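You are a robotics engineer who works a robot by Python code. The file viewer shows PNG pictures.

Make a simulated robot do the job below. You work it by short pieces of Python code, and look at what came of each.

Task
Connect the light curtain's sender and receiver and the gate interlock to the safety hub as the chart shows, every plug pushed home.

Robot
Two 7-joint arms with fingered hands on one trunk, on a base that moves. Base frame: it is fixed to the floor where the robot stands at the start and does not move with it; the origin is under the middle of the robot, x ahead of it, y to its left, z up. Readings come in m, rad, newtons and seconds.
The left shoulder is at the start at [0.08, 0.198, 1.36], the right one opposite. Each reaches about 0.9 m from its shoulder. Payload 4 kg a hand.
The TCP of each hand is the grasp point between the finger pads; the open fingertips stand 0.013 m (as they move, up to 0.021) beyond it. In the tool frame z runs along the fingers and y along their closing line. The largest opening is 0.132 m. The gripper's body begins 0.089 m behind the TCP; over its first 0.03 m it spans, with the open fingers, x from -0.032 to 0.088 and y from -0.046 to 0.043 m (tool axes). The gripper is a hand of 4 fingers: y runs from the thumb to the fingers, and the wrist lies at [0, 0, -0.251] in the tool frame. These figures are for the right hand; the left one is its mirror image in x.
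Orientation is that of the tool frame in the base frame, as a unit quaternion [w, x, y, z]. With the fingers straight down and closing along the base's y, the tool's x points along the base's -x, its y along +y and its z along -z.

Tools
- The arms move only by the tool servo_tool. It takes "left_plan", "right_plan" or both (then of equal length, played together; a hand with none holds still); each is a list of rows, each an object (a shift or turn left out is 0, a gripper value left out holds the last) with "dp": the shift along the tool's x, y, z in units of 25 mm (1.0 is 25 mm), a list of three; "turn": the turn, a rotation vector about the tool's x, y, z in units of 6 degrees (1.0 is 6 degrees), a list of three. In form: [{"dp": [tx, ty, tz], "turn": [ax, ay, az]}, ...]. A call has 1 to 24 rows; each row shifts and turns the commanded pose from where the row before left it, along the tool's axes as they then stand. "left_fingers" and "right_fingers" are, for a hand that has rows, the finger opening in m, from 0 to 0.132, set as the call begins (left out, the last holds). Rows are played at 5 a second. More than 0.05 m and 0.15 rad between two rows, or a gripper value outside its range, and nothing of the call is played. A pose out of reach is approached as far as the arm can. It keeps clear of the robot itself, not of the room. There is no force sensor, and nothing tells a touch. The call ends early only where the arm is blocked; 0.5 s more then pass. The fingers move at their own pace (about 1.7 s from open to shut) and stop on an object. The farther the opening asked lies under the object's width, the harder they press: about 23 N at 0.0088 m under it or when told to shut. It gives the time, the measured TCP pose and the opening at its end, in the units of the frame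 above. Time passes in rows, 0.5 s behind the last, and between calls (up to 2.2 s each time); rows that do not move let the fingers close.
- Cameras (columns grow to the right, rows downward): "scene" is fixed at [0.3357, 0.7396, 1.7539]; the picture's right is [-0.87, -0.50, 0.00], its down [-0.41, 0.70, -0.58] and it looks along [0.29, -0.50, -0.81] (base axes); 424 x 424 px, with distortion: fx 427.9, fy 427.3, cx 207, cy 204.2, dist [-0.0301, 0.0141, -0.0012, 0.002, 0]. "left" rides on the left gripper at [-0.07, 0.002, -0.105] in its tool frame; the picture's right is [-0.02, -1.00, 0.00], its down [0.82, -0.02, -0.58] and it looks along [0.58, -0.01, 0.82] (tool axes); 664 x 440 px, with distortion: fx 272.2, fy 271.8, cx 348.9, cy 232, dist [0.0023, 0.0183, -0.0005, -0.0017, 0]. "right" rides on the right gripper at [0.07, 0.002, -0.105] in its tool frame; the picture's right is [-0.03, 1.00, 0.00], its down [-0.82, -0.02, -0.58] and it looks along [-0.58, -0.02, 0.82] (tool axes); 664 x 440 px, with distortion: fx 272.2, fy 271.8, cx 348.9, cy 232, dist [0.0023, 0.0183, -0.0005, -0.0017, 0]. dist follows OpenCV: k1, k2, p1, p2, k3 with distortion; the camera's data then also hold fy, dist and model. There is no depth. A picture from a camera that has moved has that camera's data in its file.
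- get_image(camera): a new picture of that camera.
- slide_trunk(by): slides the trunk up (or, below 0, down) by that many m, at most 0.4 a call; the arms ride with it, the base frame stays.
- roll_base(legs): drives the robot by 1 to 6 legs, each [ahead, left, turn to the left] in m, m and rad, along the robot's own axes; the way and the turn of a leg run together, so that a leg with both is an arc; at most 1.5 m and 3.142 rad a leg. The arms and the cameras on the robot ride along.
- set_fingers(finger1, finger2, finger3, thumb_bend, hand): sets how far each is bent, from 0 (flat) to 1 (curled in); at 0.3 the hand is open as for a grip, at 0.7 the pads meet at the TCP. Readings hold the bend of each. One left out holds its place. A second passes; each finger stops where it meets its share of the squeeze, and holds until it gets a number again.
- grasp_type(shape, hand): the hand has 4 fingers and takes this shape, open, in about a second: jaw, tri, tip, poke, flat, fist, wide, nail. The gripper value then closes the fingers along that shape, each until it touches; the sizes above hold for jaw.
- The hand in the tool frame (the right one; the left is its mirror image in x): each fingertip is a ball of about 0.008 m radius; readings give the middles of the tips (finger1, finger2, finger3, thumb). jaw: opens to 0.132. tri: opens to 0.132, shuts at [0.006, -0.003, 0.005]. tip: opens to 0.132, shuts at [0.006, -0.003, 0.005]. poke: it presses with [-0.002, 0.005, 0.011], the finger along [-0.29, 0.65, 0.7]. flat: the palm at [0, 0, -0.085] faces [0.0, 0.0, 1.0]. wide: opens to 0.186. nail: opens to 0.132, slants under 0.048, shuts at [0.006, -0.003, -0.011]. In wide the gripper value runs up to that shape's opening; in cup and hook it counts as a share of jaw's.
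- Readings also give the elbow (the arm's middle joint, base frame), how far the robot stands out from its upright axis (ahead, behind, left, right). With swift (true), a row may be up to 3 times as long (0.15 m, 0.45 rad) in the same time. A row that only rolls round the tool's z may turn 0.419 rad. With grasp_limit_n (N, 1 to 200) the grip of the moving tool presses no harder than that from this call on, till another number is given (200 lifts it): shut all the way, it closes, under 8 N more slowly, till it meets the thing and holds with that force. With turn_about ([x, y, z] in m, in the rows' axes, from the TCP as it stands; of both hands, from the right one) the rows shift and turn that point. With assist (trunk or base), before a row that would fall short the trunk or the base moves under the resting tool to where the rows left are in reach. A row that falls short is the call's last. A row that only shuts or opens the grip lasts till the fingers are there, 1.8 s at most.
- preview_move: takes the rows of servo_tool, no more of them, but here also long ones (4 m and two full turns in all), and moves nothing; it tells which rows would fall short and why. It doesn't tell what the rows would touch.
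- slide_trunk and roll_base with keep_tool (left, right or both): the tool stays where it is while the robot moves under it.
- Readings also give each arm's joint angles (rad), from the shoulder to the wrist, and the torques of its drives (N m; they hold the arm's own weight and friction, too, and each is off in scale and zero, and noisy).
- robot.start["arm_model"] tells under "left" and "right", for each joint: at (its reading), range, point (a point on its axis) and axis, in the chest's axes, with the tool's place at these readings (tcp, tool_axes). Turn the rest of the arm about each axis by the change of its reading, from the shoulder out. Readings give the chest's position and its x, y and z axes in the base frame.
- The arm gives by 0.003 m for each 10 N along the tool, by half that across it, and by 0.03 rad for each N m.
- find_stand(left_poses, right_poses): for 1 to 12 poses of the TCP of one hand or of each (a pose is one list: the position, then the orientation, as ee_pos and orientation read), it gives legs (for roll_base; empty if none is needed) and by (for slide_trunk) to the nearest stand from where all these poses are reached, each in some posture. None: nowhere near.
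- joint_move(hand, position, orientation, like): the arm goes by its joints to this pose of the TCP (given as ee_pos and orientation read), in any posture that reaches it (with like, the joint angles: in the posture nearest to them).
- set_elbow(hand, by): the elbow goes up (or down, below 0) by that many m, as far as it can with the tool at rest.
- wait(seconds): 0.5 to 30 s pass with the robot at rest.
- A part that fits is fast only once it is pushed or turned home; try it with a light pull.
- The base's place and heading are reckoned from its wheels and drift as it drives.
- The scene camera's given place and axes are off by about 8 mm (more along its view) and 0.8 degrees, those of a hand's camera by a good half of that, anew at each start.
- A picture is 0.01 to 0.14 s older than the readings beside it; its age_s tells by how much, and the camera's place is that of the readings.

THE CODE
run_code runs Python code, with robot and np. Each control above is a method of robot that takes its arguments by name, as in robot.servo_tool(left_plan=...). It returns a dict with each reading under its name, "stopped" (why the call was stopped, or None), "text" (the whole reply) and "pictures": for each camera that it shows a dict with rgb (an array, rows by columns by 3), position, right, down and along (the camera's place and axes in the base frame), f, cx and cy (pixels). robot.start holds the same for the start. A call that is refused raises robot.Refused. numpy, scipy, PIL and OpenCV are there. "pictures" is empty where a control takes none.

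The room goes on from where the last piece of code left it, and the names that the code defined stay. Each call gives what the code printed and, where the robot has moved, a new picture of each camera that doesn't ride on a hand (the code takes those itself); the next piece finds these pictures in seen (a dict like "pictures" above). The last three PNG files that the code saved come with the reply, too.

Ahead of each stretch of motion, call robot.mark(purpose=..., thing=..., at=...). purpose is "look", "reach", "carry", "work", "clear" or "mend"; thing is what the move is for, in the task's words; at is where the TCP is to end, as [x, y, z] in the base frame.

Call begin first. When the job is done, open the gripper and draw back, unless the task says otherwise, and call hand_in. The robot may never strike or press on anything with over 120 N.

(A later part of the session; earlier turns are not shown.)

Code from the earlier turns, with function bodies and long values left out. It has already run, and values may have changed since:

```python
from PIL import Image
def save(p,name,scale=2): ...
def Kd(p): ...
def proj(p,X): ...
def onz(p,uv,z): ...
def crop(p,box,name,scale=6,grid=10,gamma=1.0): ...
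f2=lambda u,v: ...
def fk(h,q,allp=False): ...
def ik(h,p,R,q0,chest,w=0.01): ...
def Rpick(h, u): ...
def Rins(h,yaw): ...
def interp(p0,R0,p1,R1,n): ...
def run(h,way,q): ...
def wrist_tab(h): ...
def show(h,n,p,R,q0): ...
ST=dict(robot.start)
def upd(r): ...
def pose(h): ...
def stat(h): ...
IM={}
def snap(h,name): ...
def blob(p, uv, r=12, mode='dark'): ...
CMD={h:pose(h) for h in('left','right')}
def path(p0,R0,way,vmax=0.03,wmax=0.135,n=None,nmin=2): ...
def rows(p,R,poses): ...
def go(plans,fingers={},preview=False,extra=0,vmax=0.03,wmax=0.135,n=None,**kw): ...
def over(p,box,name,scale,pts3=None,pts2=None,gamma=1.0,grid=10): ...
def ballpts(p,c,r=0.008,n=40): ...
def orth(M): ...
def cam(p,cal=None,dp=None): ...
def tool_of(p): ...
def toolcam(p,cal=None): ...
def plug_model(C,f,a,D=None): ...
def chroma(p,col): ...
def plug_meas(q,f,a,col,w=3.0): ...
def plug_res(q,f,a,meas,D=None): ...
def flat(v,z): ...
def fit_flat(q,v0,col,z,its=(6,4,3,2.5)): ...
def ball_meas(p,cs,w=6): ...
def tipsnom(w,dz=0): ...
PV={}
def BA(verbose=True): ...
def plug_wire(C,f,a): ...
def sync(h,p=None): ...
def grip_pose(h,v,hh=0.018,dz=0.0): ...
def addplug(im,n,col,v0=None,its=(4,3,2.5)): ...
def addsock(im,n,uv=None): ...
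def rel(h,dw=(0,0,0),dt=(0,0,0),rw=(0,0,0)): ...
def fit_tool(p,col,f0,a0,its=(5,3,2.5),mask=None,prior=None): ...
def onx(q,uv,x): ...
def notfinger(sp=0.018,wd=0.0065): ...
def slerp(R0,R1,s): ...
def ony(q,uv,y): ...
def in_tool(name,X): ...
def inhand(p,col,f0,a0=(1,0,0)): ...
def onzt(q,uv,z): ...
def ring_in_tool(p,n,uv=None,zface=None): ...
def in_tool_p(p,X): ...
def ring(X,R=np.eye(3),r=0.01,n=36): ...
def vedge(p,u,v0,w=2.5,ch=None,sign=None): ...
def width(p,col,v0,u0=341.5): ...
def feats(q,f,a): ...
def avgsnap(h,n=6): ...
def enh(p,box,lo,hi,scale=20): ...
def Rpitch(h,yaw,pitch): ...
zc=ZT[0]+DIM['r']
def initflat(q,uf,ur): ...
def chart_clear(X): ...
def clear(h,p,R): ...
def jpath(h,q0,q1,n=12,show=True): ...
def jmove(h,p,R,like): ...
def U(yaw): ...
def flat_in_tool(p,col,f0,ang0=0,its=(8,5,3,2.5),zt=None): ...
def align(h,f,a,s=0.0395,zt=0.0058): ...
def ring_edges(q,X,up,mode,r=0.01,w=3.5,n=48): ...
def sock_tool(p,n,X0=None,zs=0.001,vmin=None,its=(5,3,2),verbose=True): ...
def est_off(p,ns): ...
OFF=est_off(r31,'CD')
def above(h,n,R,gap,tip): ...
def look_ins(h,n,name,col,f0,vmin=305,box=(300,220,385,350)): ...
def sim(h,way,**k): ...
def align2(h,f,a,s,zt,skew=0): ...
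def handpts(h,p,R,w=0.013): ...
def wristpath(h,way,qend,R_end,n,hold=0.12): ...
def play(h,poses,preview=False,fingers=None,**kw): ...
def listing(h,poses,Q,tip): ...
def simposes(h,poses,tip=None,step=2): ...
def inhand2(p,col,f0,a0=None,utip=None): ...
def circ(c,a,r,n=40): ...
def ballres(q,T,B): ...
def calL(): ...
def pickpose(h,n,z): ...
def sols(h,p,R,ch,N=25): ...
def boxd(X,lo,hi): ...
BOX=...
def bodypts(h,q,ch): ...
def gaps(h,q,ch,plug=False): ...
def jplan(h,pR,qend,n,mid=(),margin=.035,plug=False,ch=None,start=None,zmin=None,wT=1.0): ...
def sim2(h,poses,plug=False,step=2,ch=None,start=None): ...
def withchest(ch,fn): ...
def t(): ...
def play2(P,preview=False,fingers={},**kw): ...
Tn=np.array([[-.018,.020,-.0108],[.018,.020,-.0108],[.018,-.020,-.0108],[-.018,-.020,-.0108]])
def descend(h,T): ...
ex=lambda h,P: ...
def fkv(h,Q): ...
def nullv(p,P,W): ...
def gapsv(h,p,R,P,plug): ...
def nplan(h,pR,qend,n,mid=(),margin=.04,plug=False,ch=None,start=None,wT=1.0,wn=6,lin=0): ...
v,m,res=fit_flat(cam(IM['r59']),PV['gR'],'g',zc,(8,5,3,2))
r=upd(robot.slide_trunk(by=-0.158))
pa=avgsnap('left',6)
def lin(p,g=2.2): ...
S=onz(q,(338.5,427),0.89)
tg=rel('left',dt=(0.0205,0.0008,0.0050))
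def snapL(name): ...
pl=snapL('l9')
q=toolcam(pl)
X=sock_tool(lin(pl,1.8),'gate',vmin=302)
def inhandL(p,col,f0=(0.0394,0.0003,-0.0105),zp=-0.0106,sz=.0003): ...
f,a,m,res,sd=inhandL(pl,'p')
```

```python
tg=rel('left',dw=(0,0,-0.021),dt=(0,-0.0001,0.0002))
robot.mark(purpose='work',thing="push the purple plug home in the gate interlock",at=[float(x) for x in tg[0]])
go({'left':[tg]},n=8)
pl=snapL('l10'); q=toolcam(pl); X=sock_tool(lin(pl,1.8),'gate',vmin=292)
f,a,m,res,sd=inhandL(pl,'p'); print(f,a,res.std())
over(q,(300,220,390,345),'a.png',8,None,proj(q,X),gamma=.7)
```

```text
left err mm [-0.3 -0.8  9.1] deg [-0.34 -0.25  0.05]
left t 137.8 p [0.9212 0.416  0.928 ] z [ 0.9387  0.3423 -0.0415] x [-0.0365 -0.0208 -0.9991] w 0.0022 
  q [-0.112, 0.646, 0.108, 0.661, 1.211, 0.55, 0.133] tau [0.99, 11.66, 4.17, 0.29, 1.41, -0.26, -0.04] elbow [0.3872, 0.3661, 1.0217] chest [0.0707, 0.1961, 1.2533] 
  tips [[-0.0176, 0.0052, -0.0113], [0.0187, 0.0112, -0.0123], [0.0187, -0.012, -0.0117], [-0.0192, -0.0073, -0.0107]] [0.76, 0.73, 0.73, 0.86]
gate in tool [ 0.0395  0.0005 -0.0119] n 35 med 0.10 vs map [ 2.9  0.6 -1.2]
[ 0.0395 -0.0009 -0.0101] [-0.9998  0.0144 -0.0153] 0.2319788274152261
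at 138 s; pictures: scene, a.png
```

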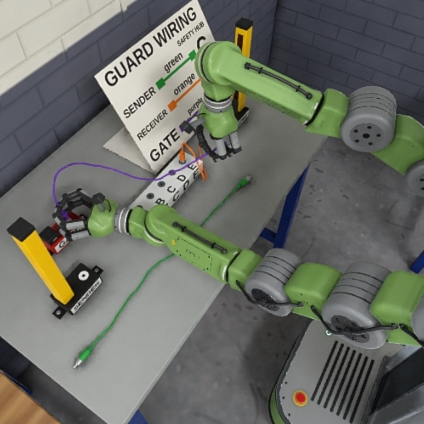

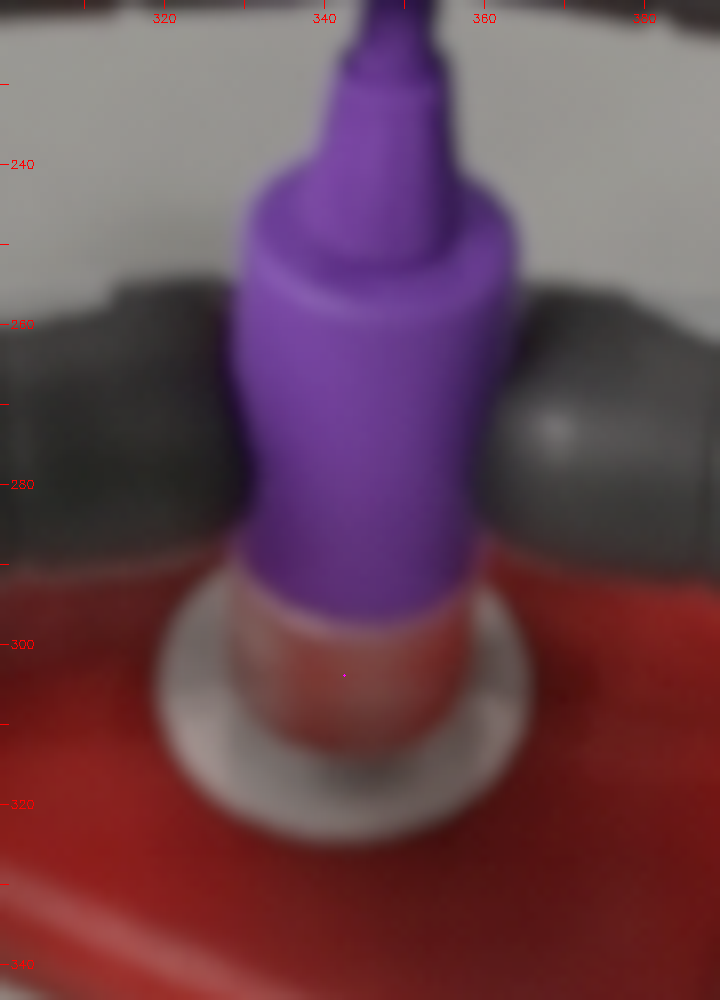

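```python
go({'left':[rel('left',dw=(0,0,-0.008))]},n=4)
pl=snapL('l11'); q=toolcam(pl); X=sock_tool(lin(pl,1.8),'gate',vmin=292)
f,a,m,res,sd=inhandL(pl,'p'); print(f,a,res.std())
out=[crop(IM[nm],(310,225,380,335),'a.png',7,10,.7) for nm in('l10','l11')]
Image.fromarray(np.hstack(out)).save('a.png')
```

```text
left err mm [ 0.1 -2.3 17. ] deg [-0.11 -0.63  0.04]
left t 138.6 p [0.9216 0.4145 0.9279] z [ 0.939   0.3422 -0.034 ] x [-0.03   -0.0168 -0.9994] w 0.0023 
  q [-0.113, 0.681, 0.072, 0.642, 1.164, 0.56, 0.178] tau [-2.35, 6.29, 0.14, -2.98, 2.38, -1.36, 0.15] elbow [0.3942, 0.3637, 1.0244] chest [0.0668, 0.196, 1.2538] 
  tips [[-0.0176, 0.0052, -0.0113], [0.0187, 0.0112, -0.0123], [0.0187, -0.012, -0.0117], [-0.0192, -0.0073, -0.0107]] [0.76, 0.73, 0.73, 0.86]
gate in tool [ 0.0383  0.001  -0.0124] n 34 med 0.07 vs map [ 2.6  0.  -0.5]
[ 0.0391 -0.0007 -0.0105] [-0.9998  0.0189 -0.0041] 0.1637877881642839
at 139 s; pictures: scene, a.png
```

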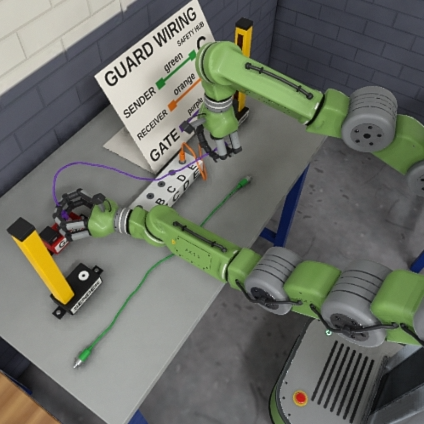

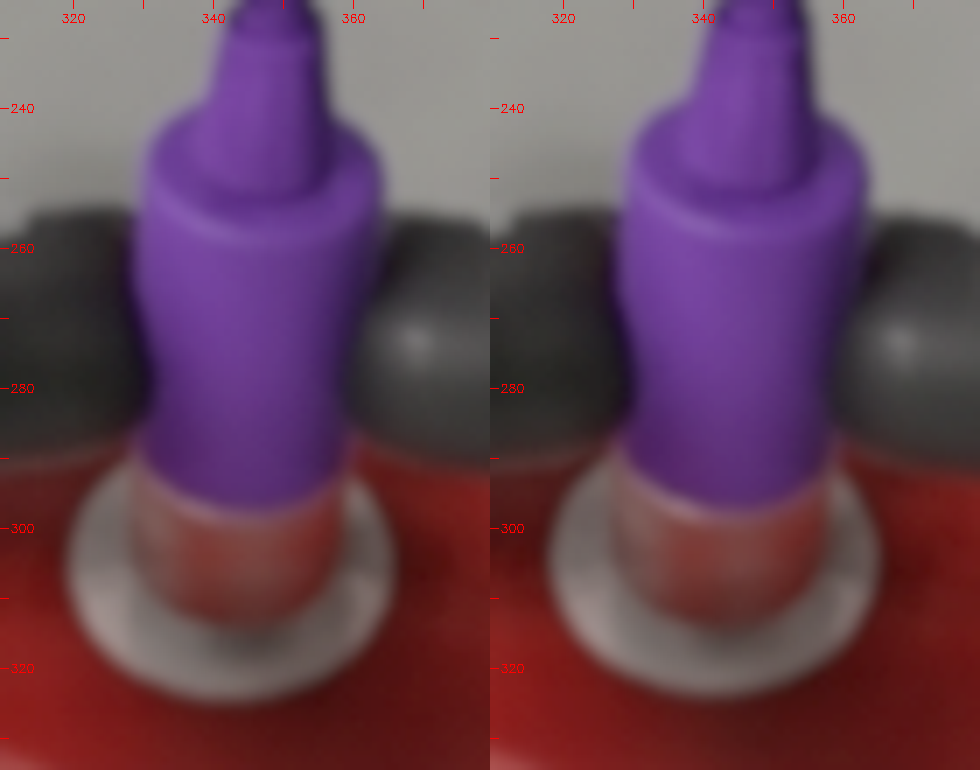

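```python
tg=rel('left',dw=(0,0,0.0235))
robot.mark(purpose='work',thing="light pull on the purple plug in the gate interlock",at=[float(x) for x in tg[0]])
go({'left':[tg]},n=6)
pl=snapL('l12'); q=toolcam(pl); X=sock_tool(lin(pl,1.8),'gate',vmin=292)
f,a,m,res,sd=inhandL(pl,'p'); print(f,a,res.std())
out=[crop(IM[nm],(310,225,380,335),'a.png',7,10,.7) for nm in('l11','l12')]
Image.fromarray(np.hstack(out)).save('a.png')
```

```text
left err mm [-2.7 -1.5 -3.5] deg [-0.23  0.09  0.05]
left t 140.3 p [0.9188 0.4153 0.9309] z [ 0.9384  0.3423 -0.0465] x [-0.0426 -0.019  -0.9989] w 0.002 
  q [-0.115, 0.576, 0.19, 0.693, 1.302, 0.545, 0.031] tau [1.09, 34.73, 15.3, 9.81, -2.4, 0.46, 0.1] elbow [0.3814, 0.3671, 1.0121] chest [0.0759, 0.1967, 1.2526] 
  tips [[-0.0176, 0.0052, -0.0113], [0.0187, 0.0112, -0.0123], [0.0187, -0.012, -0.0117], [-0.0193, -0.0068, -0.0121]] [0.76, 0.73, 0.73, 0.86]
gate in tool [ 0.0436  0.0001 -0.0097] n 36 med 0.11 vs map [ 2.8  0.8 -0.9]
[ 0.0402 -0.0002 -0.0091] [-0.9988 -0.0067 -0.0486] 0.33337988451719214
at 141 s; pictures: scene, a.png
```

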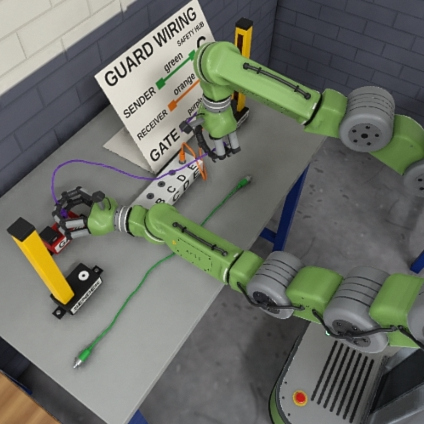

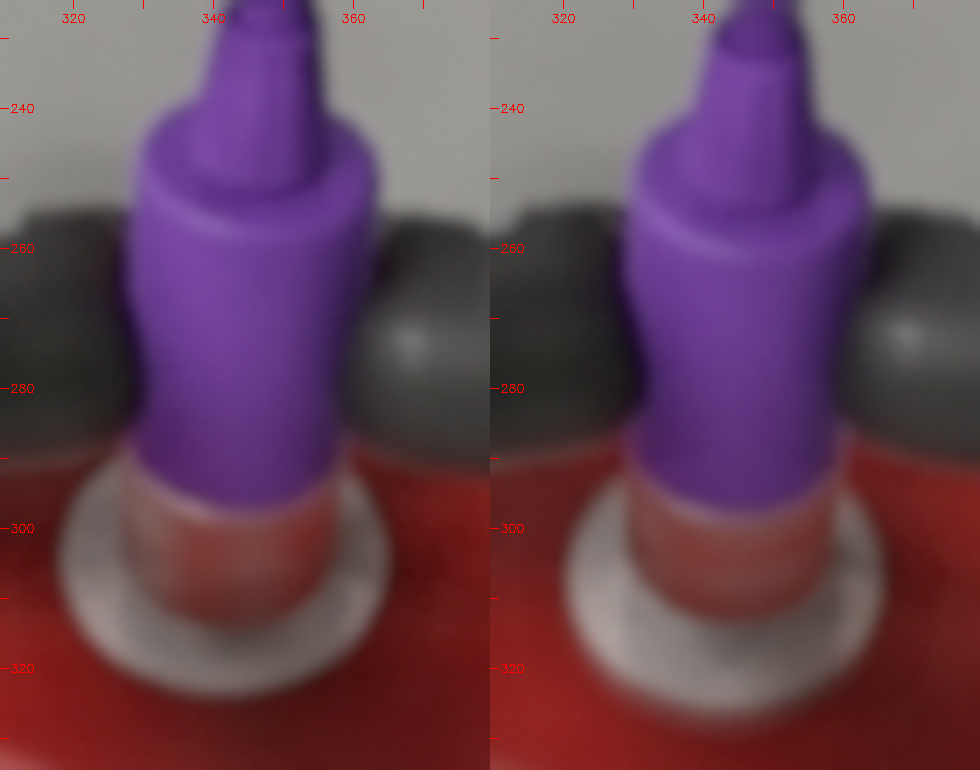

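```python
pl=snapL('l13'); q=toolcam(pl); X=sock_tool(lin(pl,1.8),'gate',vmin=296)
r=robot.get_image(camera='left'); print(r['text'][:900])
out=[crop(IM[nm],(310,225,380,345),'a.png',6,10,.7) for nm in('l11','l12','l13')]
Image.fromarray(np.hstack(out)).save('a.png')
```

```text
gate in tool [ 0.0475  0.0002 -0.0099] n 35 med 0.08 vs map [ 2.1  0.  -0.4]
taken
at 141 s; pictures: a.png
```

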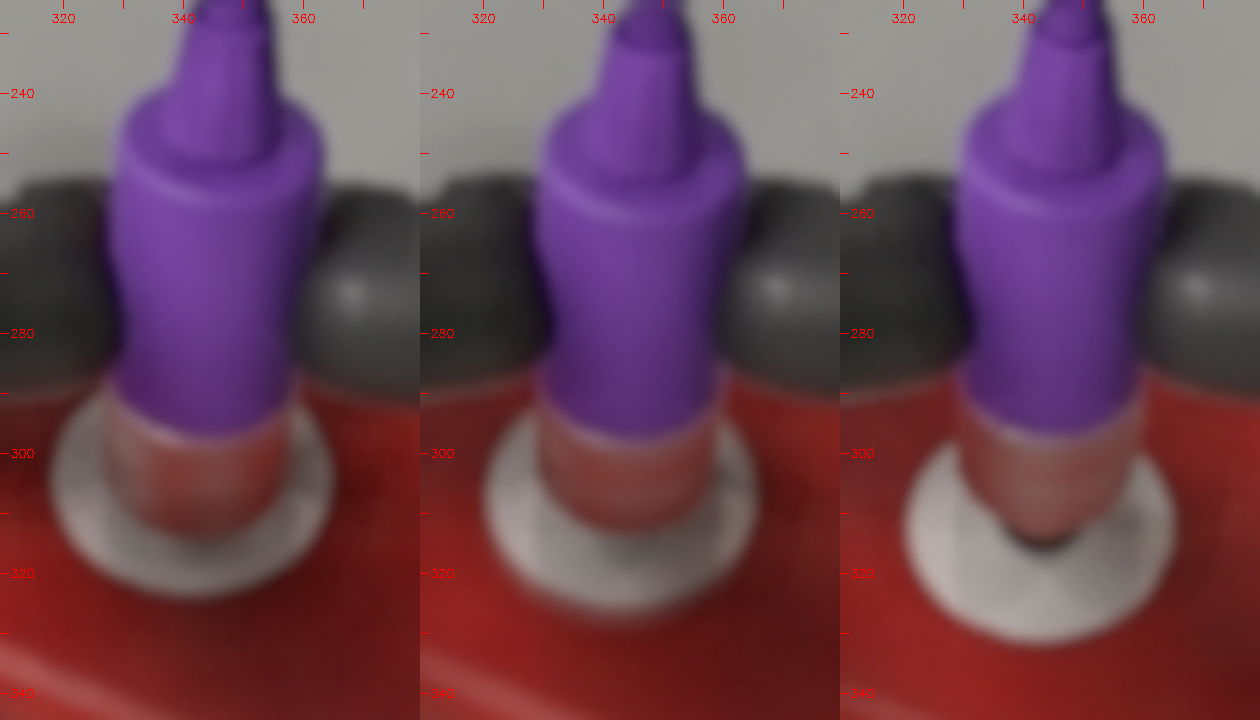

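```python
p0,R0=CMD['left']; tipL=np.array([0.0492,0.0,-0.0104]); T0=p0+R0@tipL
R1=Rpitch('left',np.radians(20),np.radians(0.6)); tg=(T0+[0,0,0.0045]-R1@tipL,R1)
robot.mark(purpose='mend',thing="lift the purple plug clear of the gate interlock and press it home again",at=[float(x) for x in tg[0]])
go({'left':[tg]},n=3)
pl=snapL('l14'); q=toolcam(pl); X=sock_tool(lin(pl,1.8),'gate',vmin=302)
f,a,m,res,sd=inhandL(pl,'p'); print(f,a,res.std(),'tip',f-a*.009)
over(q,(300,215,390,350),'a.png',8,plug_wire(q['position'],f,a),proj(q,X),gamma=.7)
s=avgsnap('scene',6); crop(s,(30,160,190,270),'b.png',7,10,.8)
```

```text
left err mm [-1.6 -1.5  0.5] deg [ 0.17  0.09 -0.04]
left t 142.4 p [0.9183 0.4148 0.9397] z [ 0.9398  0.3414 -0.0109] x [-0.0114 -0.0006 -0.9999] w 0.002 
  q [-0.117, 0.595, 0.152, 0.709, 1.222, 0.557, 0.093] tau [-0.42, 26.65, 10.63, 6.07, -0.83, 0.04, 0.02] elbow [0.3812, 0.3661, 1.0167] chest [0.0731, 0.1968, 1.2536] 
  tips [[-0.0176, 0.0052, -0.0113], [0.0187, 0.0112, -0.0123], [0.0187, -0.012, -0.0117], [-0.0193, -0.0072, -0.0102]] [0.76, 0.73, 0.73, 0.86]
gate in tool [ 0.0503 -0.0003 -0.0102] n 36 med 0.07 vs map [ 1.9 -0.1 -1.2]
[ 0.0397 -0.0003 -0.0096] [-0.9996 -0.0028 -0.0293] 0.37574571608657226 tip [ 0.0487 -0.0003 -0.0094]
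at 142 s; pictures: scene, a.png, b.png
```

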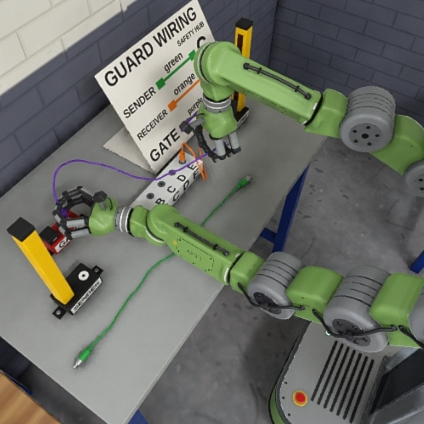

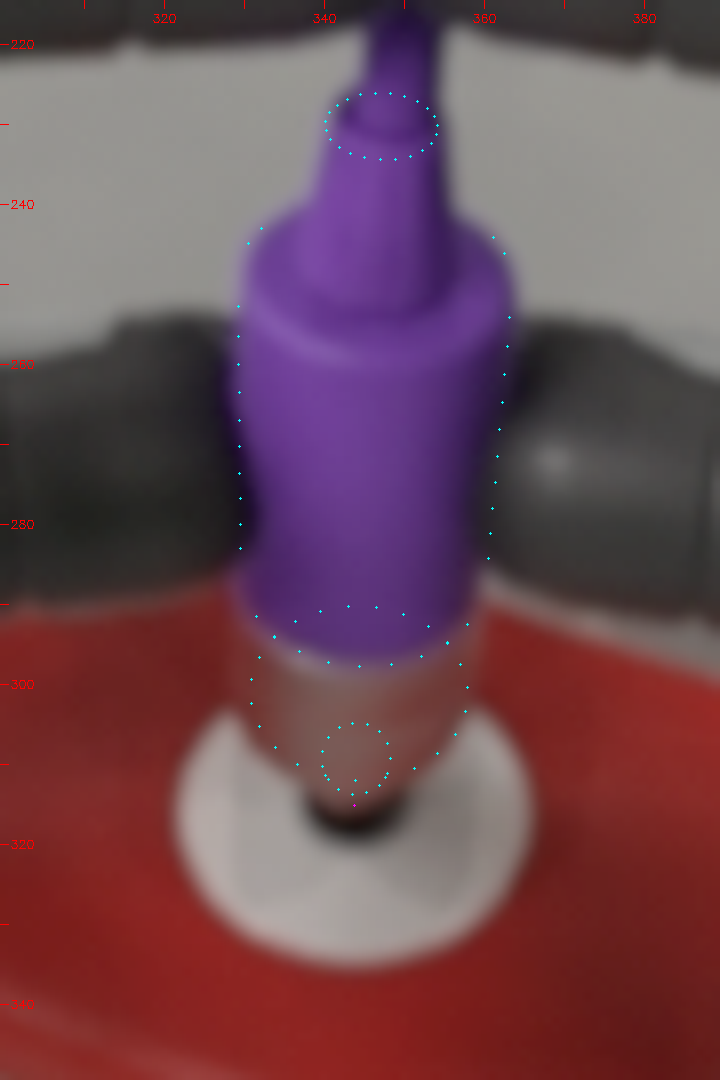

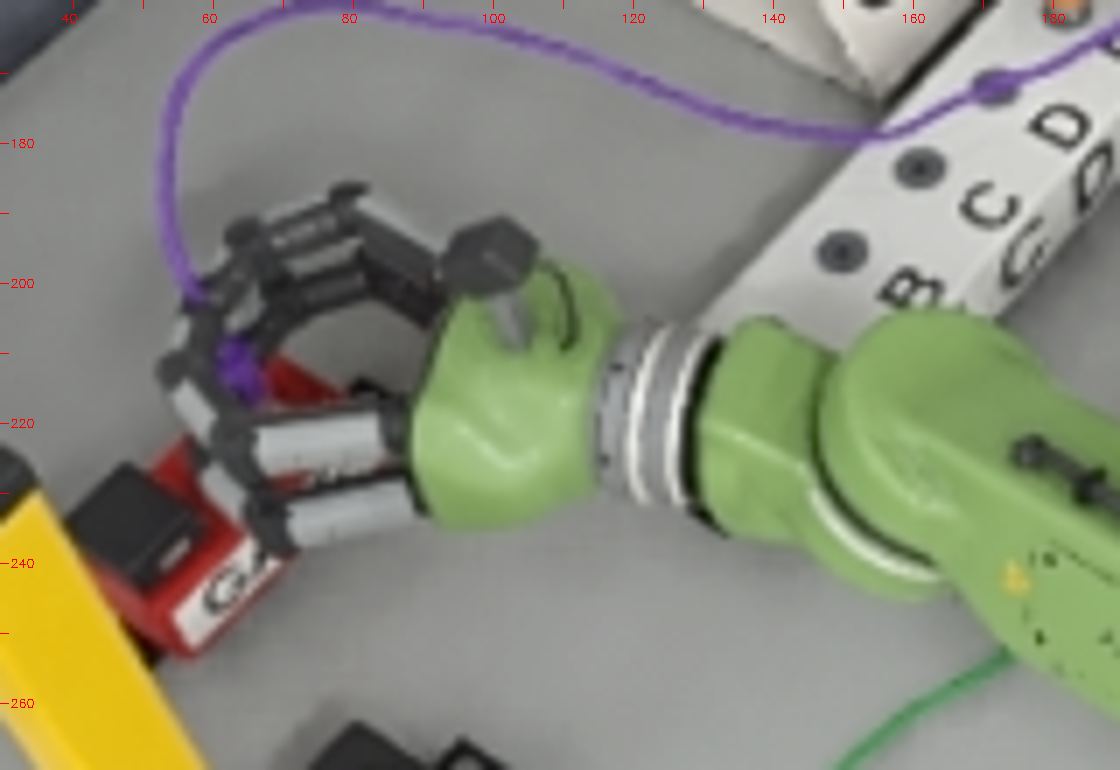

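```python
w1=rel('left',dw=(0,0,-0.012)); w2=rel('left',dw=(0,0,-0.031),dt=(0,0.0012,-0.0012))
go({'left':[w1,w2]},n=10)
pl=snapL('l15'); q=toolcam(pl); X=sock_tool(lin(pl,1.8),'gate',vmin=292)
f,a,m,res,sd=inhandL(pl,'p'); print(f,a,res.std())
out=[crop(IM[nm],(310,225,380,335),'a.png',7,10,.7) for nm in('l11','l15')]
Image.fromarray(np.hstack(out)).save('a.png')
```

```text
left err mm [ 2.3 -1.1 19.2] deg [ 0.01 -0.85 -0.05]
left t 144.6 p [0.9207 0.4159 0.9275] z [0.94   0.3412 0.0034] x [ 0.0049 -0.0034 -1.    ] w 0.002 
  q [-0.115, 0.714, 0.01, 0.635, 1.025, 0.593, 0.298] tau [-1.74, 1.75, -2.46, -4.51, 2.84, -2.04, 0.08] elbow [0.3958, 0.3632, 1.0272] chest [0.0674, 0.1963, 1.2536] 
  tips [[-0.0176, 0.0052, -0.0113], [0.0187, 0.0112, -0.0123], [0.0187, -0.012, -0.0117], [-0.0193, -0.0072, -0.0102]] [0.76, 0.73, 0.73, 0.86]
gate in tool [ 0.038   0.0003 -0.0113] n 32 med 0.08 vs map [ 2.   0.3 -0.2]
[ 0.0387  0.0012 -0.0099] [-0.999  -0.0419 -0.0167] 0.326501425671491
at 145 s; pictures: scene, a.png
```

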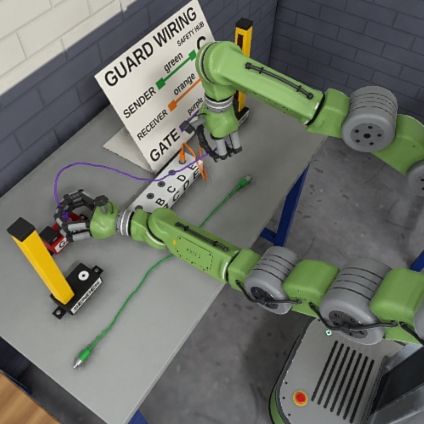

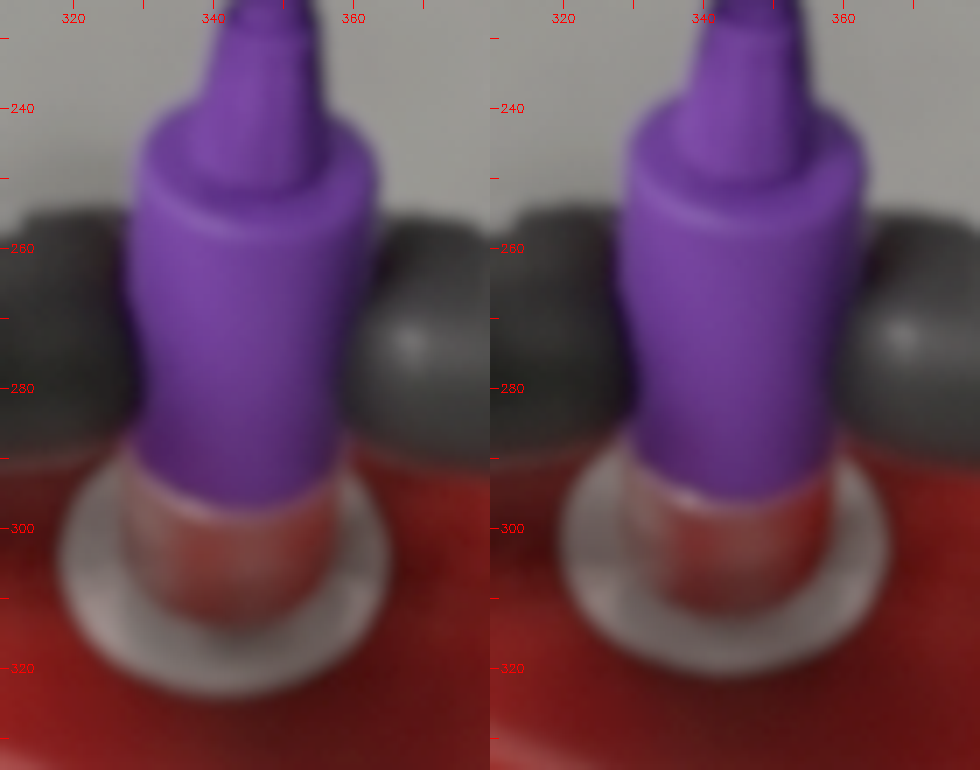

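```python
tg=rel('left',dw=(0,0,0.0232),dt=(0,-0.0012,0.0012))
robot.mark(purpose='work',thing="light pull on the purple plug in the gate interlock",at=[float(x) for x in tg[0]])
go({'left':[tg]},n=6,extra=2)
pl=snapL('l16'); q=toolcam(pl); X=sock_tool(lin(pl,1.8),'gate',vmin=292)
f,a,m,res,sd=inhandL(pl,'p'); print(f,a,res.std())
out=[crop(IM[nm],(310,225,380,335),'a.png',7,10,.7) for nm in('l15','l16')]
Image.fromarray(np.hstack(out)).save('a.png')
```

```text
left err mm [ 0.2  0.1 -2.4] deg [ 0.14  0.25 -0.04]
left t 146.3 p [0.9201 0.4164 0.929 ] z [ 0.9398  0.3414 -0.0137] x [-0.0142 -0.0011 -0.9999] w 0.002 
  q [-0.115, 0.623, 0.106, 0.689, 1.159, 0.564, 0.161] tau [0.59, 29.94, 12.28, 7.24, -1.68, 0.63, 0.05] elbow [0.3853, 0.3653, 1.0172] chest [0.0742, 0.1976, 1.2533] 
  tips [[-0.0176, 0.0052, -0.0113], [0.0187, 0.0112, -0.0123], [0.0187, -0.012, -0.0117], [-0.0193, -0.0072, -0.0102]] [0.76, 0.73, 0.73, 0.86]
gate in tool [ 0.0395  0.     -0.0106] n 34 med 0.08 vs map [ 3.3  0.3 -0.6]
[ 0.04   -0.0001 -0.0097] [-0.9996 -0.0092 -0.0252] 0.3678282333197607
at 146 s; pictures: scene, a.png
```

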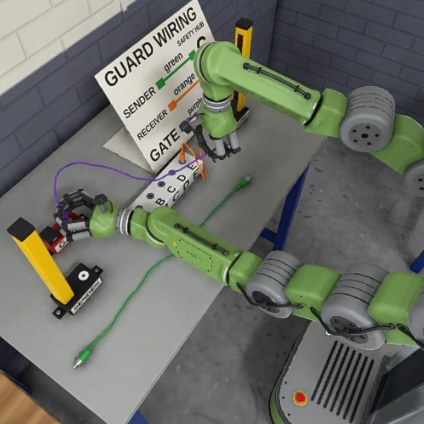

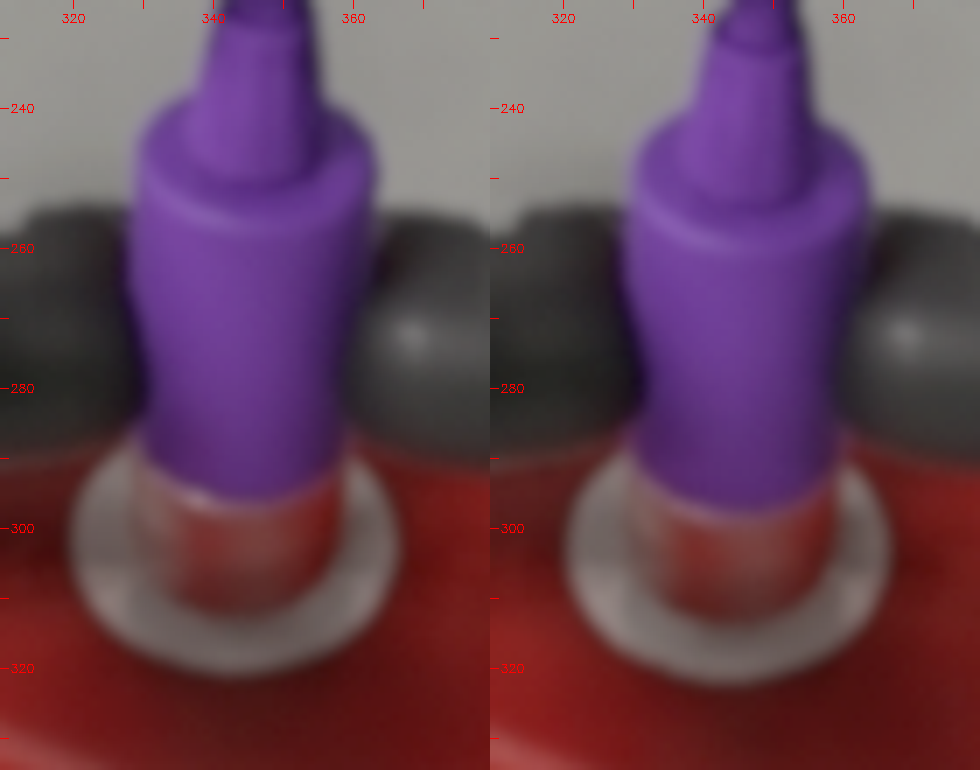

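```python
go({'left':[rel('left',dw=(0,0,0.0048))]},n=3,extra=2)
pl=snapL('l17'); q=toolcam(pl); X=sock_tool(lin(pl,1.8),'gate',vmin=292)
f,a,m,res,sd=inhandL(pl,'p'); print(f,a,res.std())
out=[crop(IM[nm],(310,225,380,335),'a.png',7,10,.7) for nm in('l16','l17')]
Image.fromarray(np.hstack(out)).save('a.png')
```

```text
left err mm [-0.   1.5  2.2] deg [ 0.11 -0.01 -0.13]
left t 148.4 p [0.9199 0.4178 0.9384] z [ 0.9404  0.3399 -0.0098] x [-0.0098 -0.0017 -1.    ] w 0.0019 
  q [-0.113, 0.607, 0.136, 0.698, 1.194, 0.559, 0.126] tau [1.24, 23.72, 8.96, 4.32, -0.47, 0.47, -0.06] elbow [0.3823, 0.365, 1.0186] chest [0.073, 0.1961, 1.2542] 
  tips [[-0.0176, 0.0052, -0.0113], [0.0187, 0.0112, -0.0123], [0.0178, -0.0132, -0.0116], [-0.0193, -0.0072, -0.0102]] [0.76, 0.73, 0.73, 0.86]
gate in tool [ 0.0475 -0.0003 -0.0106] n 36 med 0.06 vs map [2.6 0.3 0. ]
[ 0.0397 -0.0005 -0.0097] [-0.9997  0.0034 -0.0242] 0.36632352211104
at 148 s; pictures: scene, a.png
```

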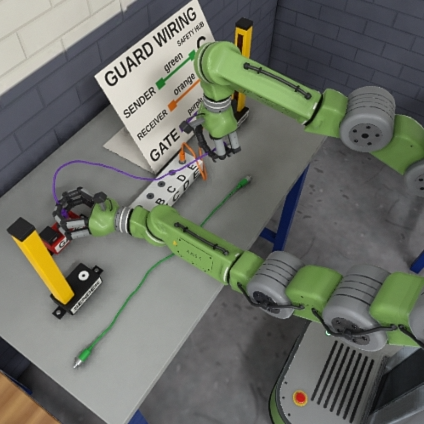

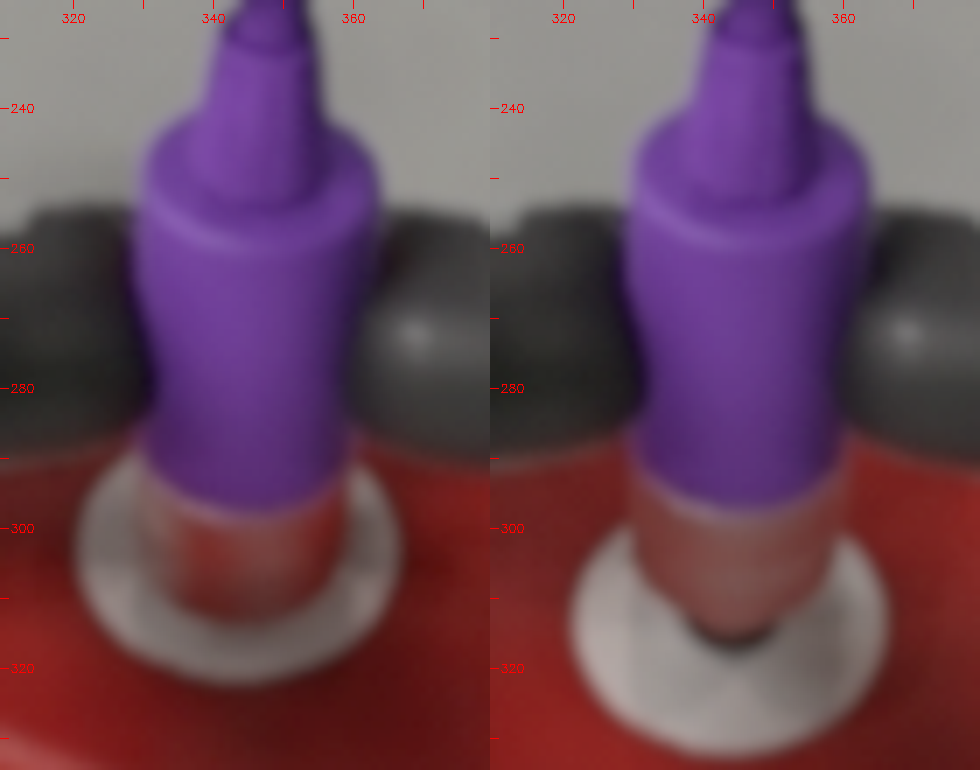

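```python
robot.mark(purpose='mend',thing="lift the purple plug clear of the gate interlock and press it home again",at=[0.920,0.416,0.928])
go({'left':[rel('left',dw=(0,0,0.0035))]},n=2)
w1=rel('left',dw=(0,0,-0.0125)); w2=rel('left',dw=(0,0,-0.030),dt=(0,0.0010,-0.0012))
go({'left':[w1,w2]},n=9)
pl=snapL('l18'); q=toolcam(pl); X=sock_tool(lin(pl,1.8),'gate',vmin=292)
out=[crop(IM[nm],(310,225,380,335),'a.png',7,10,.7) for nm in('l15','l18')]
Image.fromarray(np.hstack(out)).save('a.png')
```

```text
left err mm [ 0.8  0.9 -1.1] deg [0.08 0.15 0.03]
left t 149.3 p [0.9207 0.4172 0.9386] z [ 0.9394  0.3425 -0.0125] x [-0.0125 -0.0022 -0.9999] w 0.0021 
  q [-0.113, 0.602, 0.148, 0.7, 1.211, 0.555, 0.106] tau [-0.16, 25.55, 10.33, 5.88, -0.91, 0.06, 0.07] elbow [0.3847, 0.3646, 1.0189] chest [0.0741, 0.1973, 1.2524] 
  tips [[-0.0176, 0.0052, -0.0113], [0.0187, 0.0112, -0.0123], [0.0176, -0.0127, -0.0121], [-0.0193, -0.0072, -0.0102]] [0.76, 0.73, 0.73, 0.86]
left err mm [ 1.3 -1.4 17.9] deg [ 0.01 -0.85 -0.21]
left t 151.4 p [0.9198 0.4154 0.9277] z [0.9409 0.3386 0.0035] x [ 0.0049 -0.0035 -1.    ] w 0.0021 
  q [-0.113, 0.696, 0.024, 0.648, 1.035, 0.588, 0.288] tau [0.18, 3.1, -1.3, -3.55, 2.64, -1.32, 0.06] elbow [0.3947, 0.3639, 1.0195] chest [0.0678, 0.1955, 1.2537] 
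  tips [[-0.0176, 0.0052, -0.0113], [0.0187, 0.0112, -0.0123], [0.0176, -0.0127, -0.0121], [-0.0193, -0.0072, -0.0102]] [0.76, 0.73, 0.73, 0.86]
gate in tool [ 0.0381 -0.0002 -0.0109] n 32 med 0.12 vs map [ 3.7  0.9 -0.3]
at 151 s; pictures: scene, a.png
```

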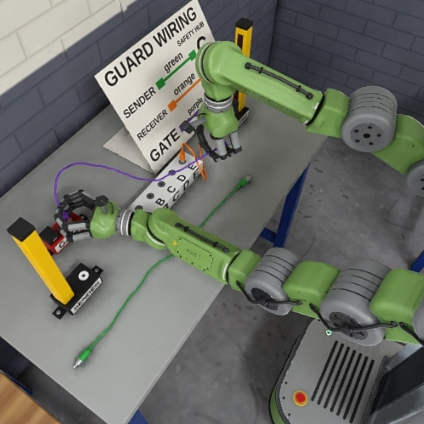

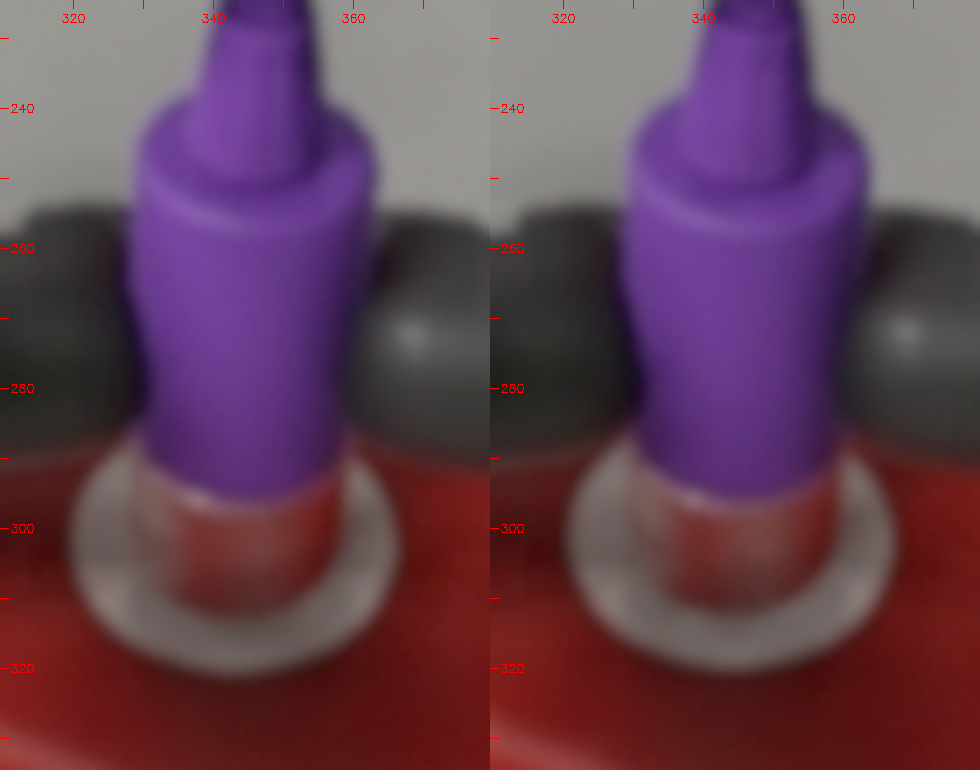

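```python
tg=rel('left',dw=(0,0,0.0215),dt=(0,-0.0010,0.0012))
robot.mark(purpose='work',thing="light pull on the purple plug in the gate interlock",at=[float(x) for x in tg[0]])
go({'left':[tg]},n=6,extra=1)
pl=snapL('l19'); q=toolcam(pl); X=sock_tool(lin(pl,1.8),'gate',vmin=292)
out=[crop(IM[nm],(310,225,380,335),'a.png',7,10,.7) for nm in('l18','l19')]
Image.fromarray(np.hstack(out)).save('a.png'); save(pl,'b.png')
```

```text
left err mm [-1.3  0.4 -3.9] deg [0.08 0.15 0.03]
left t 153.0 p [0.9186 0.4167 0.9273] z [ 0.9394  0.3425 -0.0125] x [-0.0125 -0.0022 -0.9999] w 0.0021 
  q [-0.115, 0.618, 0.113, 0.691, 1.159, 0.565, 0.161] tau [0.57, 28.79, 12.17, 6.61, -1.28, 0.5, -0.09] elbow [0.385, 0.366, 1.0171] chest [0.0746, 0.1972, 1.254] 
  tips [[-0.0176, 0.0052, -0.0113], [0.0187, 0.0112, -0.0123], [0.0181, -0.0126, -0.0122], [-0.0193, -0.0072, -0.0102]] [0.76, 0.73, 0.73, 0.86]
gate in tool [ 0.0393 -0.0004 -0.0102] n 32 med 0.11 vs map [ 3.   0.2 -0.5]
at 153 s; pictures: scene, a.png, b.png
```

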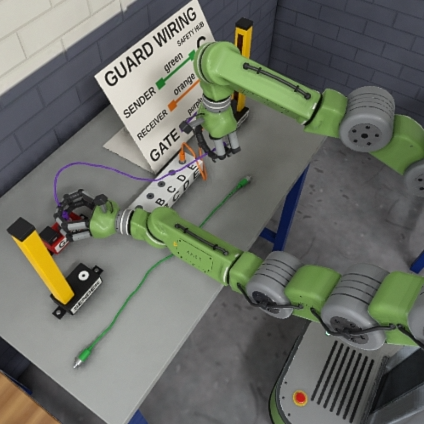

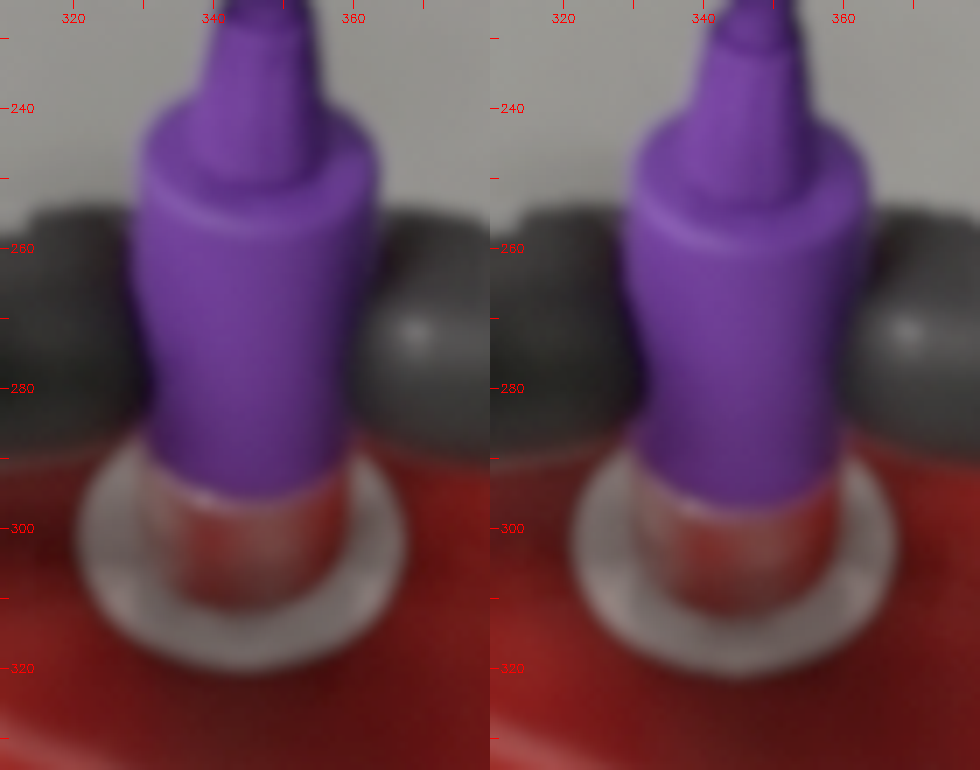

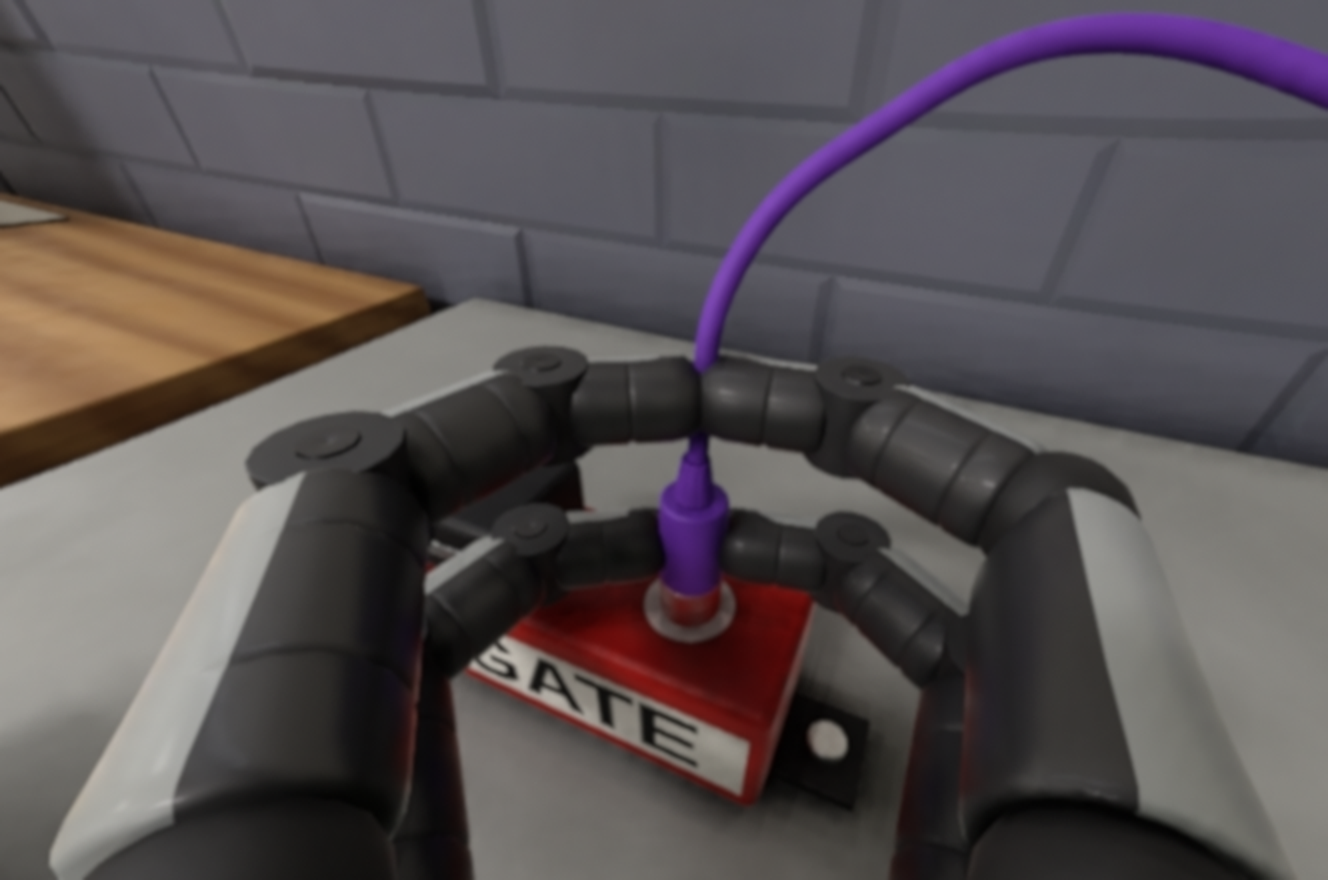

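```python
tg=rel('left',dw=(0,0,-0.003))
end=tg[0]+tg[1]@np.array([-0.014,0,-0.045])
robot.mark(purpose='clear',thing="purple plug in the gate interlock",at=[float(x) for x in end])
go({'left':[tg]},{'left':0.0225},n=1,extra=3)
go({'left':[rel('left',dt=(-0.004,-0.001,-0.022)),rel('left',dt=(-0.014,-0.001,-0.045))]},n=4)
pl=snapL('l20'); save(pl,'a.png')
BOX['pG']=((.895,.40,.85),(.915,.42,1.0))
OFF=np.array([0.003,0.0,-0.0008])
tipR=np.array([-0.0485,-0.0005,-0.0106]); RA=Rins('right',np.radians(5)); AR=above('right','A',RA,0.022,tipR)
HL=pickpose('left','gL',0.90); print(AR[0],HL[0])
PLn,QLn=nplan('left',HL,[0.4,0.1,1.2,0.5,0.8,-2.1,0.1],24); QL_=sim2('left',PLn)
PRn,QRn=nplan('right',AR,[-0.6,0.3,0.4,0.8,1.2,0.7,0.1],24,mid=[(.5,(.72,.20,1.03),5)],plug=True); QR_=sim2('right',PRn,plug=True)
def pairgap(QL,QR):
    ch=np.array(ST['chest position']); o=[]
    for a,b in zip(QL,QR):
        _,_,_,XL,rl=bodypts('left',a,ch); _,_,_,XR,rr=bodypts('right',b,ch); o.append((np.linalg.norm(XL[:,None]-XR[None],axis=2)-rl[:,None]-rr[None]).min())
    return np.array(o).round(3)
print(pairgap(QL_,QR_))
```

```text
left err mm [-1.4 -2.4  2.8] deg [0.19 0.01 0.11]
left t 154.3 p [0.9185 0.4139 0.931 ] z [ 0.939   0.3438 -0.0095] x [-0.01   -0.0003 -1.    ] w 0.0227 
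  q [-0.119, 0.628, 0.105, 0.684, 1.15, 0.572, 0.166] tau [2.13, 24.84, 9.89, 4.79, -0.25, 0.8, 0.06] elbow [0.3845, 0.3699, 1.0168] chest [0.0717, 0.1958, 1.253] 
  tips [[-0.0179, 0.0184, -0.0103], [0.0181, 0.0185, -0.0109], [0.0178, -0.0204, -0.011], [-0.0191, -0.0187, -0.0101]] [0.69, 0.69, 0.68, 0.53]
left err mm [-0.2 -0.5 -0.7] deg [ 0.16  0.17 -0.21]
left t 156.3 p [0.8779 0.3995 0.942 ] z [ 0.9409  0.3386 -0.0123] x [-0.0128 -0.0008 -0.9999] w 0.0229 
  q [-0.159, 0.335, 0.361, 0.857, 1.405, 0.593, -0.134] tau [0.08, 23.02, 10.62, 5.76, -0.76, -0.13, 0.02] elbow [0.3382, 0.363, 0.9891] chest [0.0736, 0.1964, 1.2537] 
  tips [[-0.0179, 0.0184, -0.0103], [0.018, 0.021, -0.01], [0.0178, -0.0204, -0.011], [-0.0191, -0.0187, -0.0101]] [0.69, 0.68, 0.68, 0.53]
[0.7911 0.2935 0.9598] [0.6769 0.6191 0.9   ]
rows needed 25.1 planned end [ 0.41  0.63  0.57  0.68  0.92 -2.41  0.44]
[0.863 0.408 0.953] z [0.97 0.24 0.04] x [ 0.03  0.04 -1.  ] [-0.09  0.23  0.38  0.98  1.39  0.39 -0.06] j3x 0.116 pG 0.032 0.08 
[0.834 0.417 0.965] z [0.99 0.07 0.08] x [ 0.07  0.15 -0.99] [ 0.01  0.08  0.42  1.15  1.41  0.07 -0.02] j3x 0.092 table 0.042 0.10 
[0.808 0.423 0.969] z [ 0.99 -0.08  0.07] x [ 0.09  0.29 -0.95] [ 0.12 -0.02  0.47  1.24  1.42 -0.24 -0.  ] j3x 0.075 table 0.049 0.11 
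[0.784 0.43  0.968] z [ 0.97 -0.22  0.02] x [ 0.12  0.45 -0.88] [ 0.23 -0.07  0.5   1.31  1.42 -0.56 -0.01] j3x 0.067 postS 0.043 0.12 
[0.762 0.439 0.963] z [ 0.94 -0.34 -0.08] x [ 0.16  0.61 -0.77] [ 0.34 -0.09  0.54  1.34  1.43 -0.87 -0.03] j3x 0.065 postS 0.040 0.13 
[0.741 0.453 0.955] z [ 0.88 -0.43 -0.22] x [ 0.2   0.75 -0.63] [ 0.43 -0.07  0.59  1.35  1.41 -1.19 -0.03] j3x 0.067 postS 0.041 0.14 
[0.721 0.473 0.946] z [ 0.79 -0.46 -0.41] x [ 0.25  0.85 -0.46] [ 0.49 -0.03  0.65  1.33  1.38 -1.5  -0.01] j3x 0.074 postS 0.043 0.14 
[0.704 0.499 0.936] z [ 0.67 -0.43 -0.6 ] x [ 0.3  0.9 -0.3] [ 0.51  0.04  0.71  1.27  1.34 -1.8   0.03] j3x 0.084 postS 0.044 0.14 
[0.687 0.531 0.924] z [ 0.52 -0.34 -0.79] x [ 0.34  0.92 -0.18] [ 0.5   0.14  0.76  1.16  1.28 -2.08  0.09] j3x 0.099 postS 0.045 0.14 
[0.675 0.568 0.911] z [ 0.31 -0.21 -0.93] x [ 0.33  0.94 -0.1 ] [ 0.47  0.28  0.76  0.98  1.19 -2.3   0.17] j3x 0.120 postS 0.041 0.14 
[0.674 0.602 0.901] z [ 0.11 -0.08 -0.99] x [ 0.19  0.98 -0.06] [ 0.43  0.49  0.68  0.78  1.03 -2.39  0.32] j3x 0.150 postS 0.038 0.14 
[0.677 0.619 0.9  ] z [ 0.  0. -1.] x [0.07 1.   0.  ] [ 0.41  0.63  0.58  0.65  0.9  -2.39  0.43] j3x 0.170 postS 0.029 0.06 
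rows needed 24.2 planned end [-0.61  0.09  0.86  0.54  1.28  0.62 -0.  ]
[0.668 0.134 1.   ] z [ 0.08  0.14 -0.99] x [0.34 0.93 0.16] [-0.2   0.34  1.47  0.13  0.99 -2.33  1.46] j3x 0.133 oE 0.014 0.12 
[0.672 0.161 1.022] z [ 0.19  0.35 -0.92] x [0.22 0.9  0.39] [-0.16  0.17  1.56  0.29  1.1  -2.19  1.29] j3x 0.107 oE 0.032 0.14 
[0.678 0.186 1.036] z [ 0.29  0.56 -0.78] x [0.11 0.79 0.61] [-0.1   0.    1.58  0.46  1.21 -1.98  1.12] j3x 0.079 oE 0.040 0.14 
[0.687 0.206 1.041] z [ 0.38  0.72 -0.58] x [0.03 0.62 0.79] [-0.06 -0.14  1.53  0.61  1.3  -1.71  0.92] j3x 0.055 oE 0.051 0.14 
[0.699 0.223 1.04 ] z [ 0.48  0.8  -0.36] x [-0.05  0.44  0.9 ] [-0.06 -0.25  1.43  0.74  1.38 -1.41  0.71] j3x 0.037 oE 0.055 0.12 
[0.711 0.238 1.036] z [ 0.58  0.79 -0.18] x [-0.1   0.29  0.95] [-0.1  -0.31  1.33  0.82  1.42 -1.1   0.53] j3x 0.028 oE 0.044 0.10 
[0.725 0.252 1.029] z [ 0.68  0.73 -0.06] x [-0.12  0.19  0.97] [-0.18 -0.33  1.23  0.86  1.43 -0.8   0.38] j3x 0.025 oE 0.039 0.09 
[0.738 0.264 1.018] z [0.78 0.63 0.01] x [-0.11  0.12  0.99] [-0.27 -0.31  1.15  0.87  1.4  -0.49  0.29] j3x 0.029 oE 0.047 0.08 
[0.753 0.274 1.004] z [0.86 0.5  0.04] x [-0.09  0.07  0.99] [-0.37 -0.26  1.08  0.84  1.35 -0.19  0.23] j3x 0.039 oE 0.063 0.08 
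[0.769 0.282 0.989] z [0.93 0.36 0.05] x [-0.06  0.02  1.  ] [-0.47 -0.17  1.03  0.74  1.29  0.12  0.17] j3x 0.053 hub 0.047 0.08 
[0.784 0.289 0.971] z [0.98 0.2  0.03] x [-0.03  0.    1.  ] [-0.56 -0.03  0.95  0.6   1.27  0.42  0.08] j3x 0.075 hub 0.030 0.09 
[0.791 0.293 0.96 ] z [1.   0.09 0.  ] x [0. 0. 1.] [-0.61  0.09  0.89  0.5   1.26  0.62  0.02] j3x 0.091 hub 0.018 0.04 
[0.128 0.146 0.167 0.187 0.192 0.186 0.181 0.176 0.172 0.169 0.168 0.168 0.17  0.171 0.171 0.172 0.175 0.179 0.184 0.187 0.188 0.185 0.181 0.178]
at 156 s; pictures: scene, a.png
```

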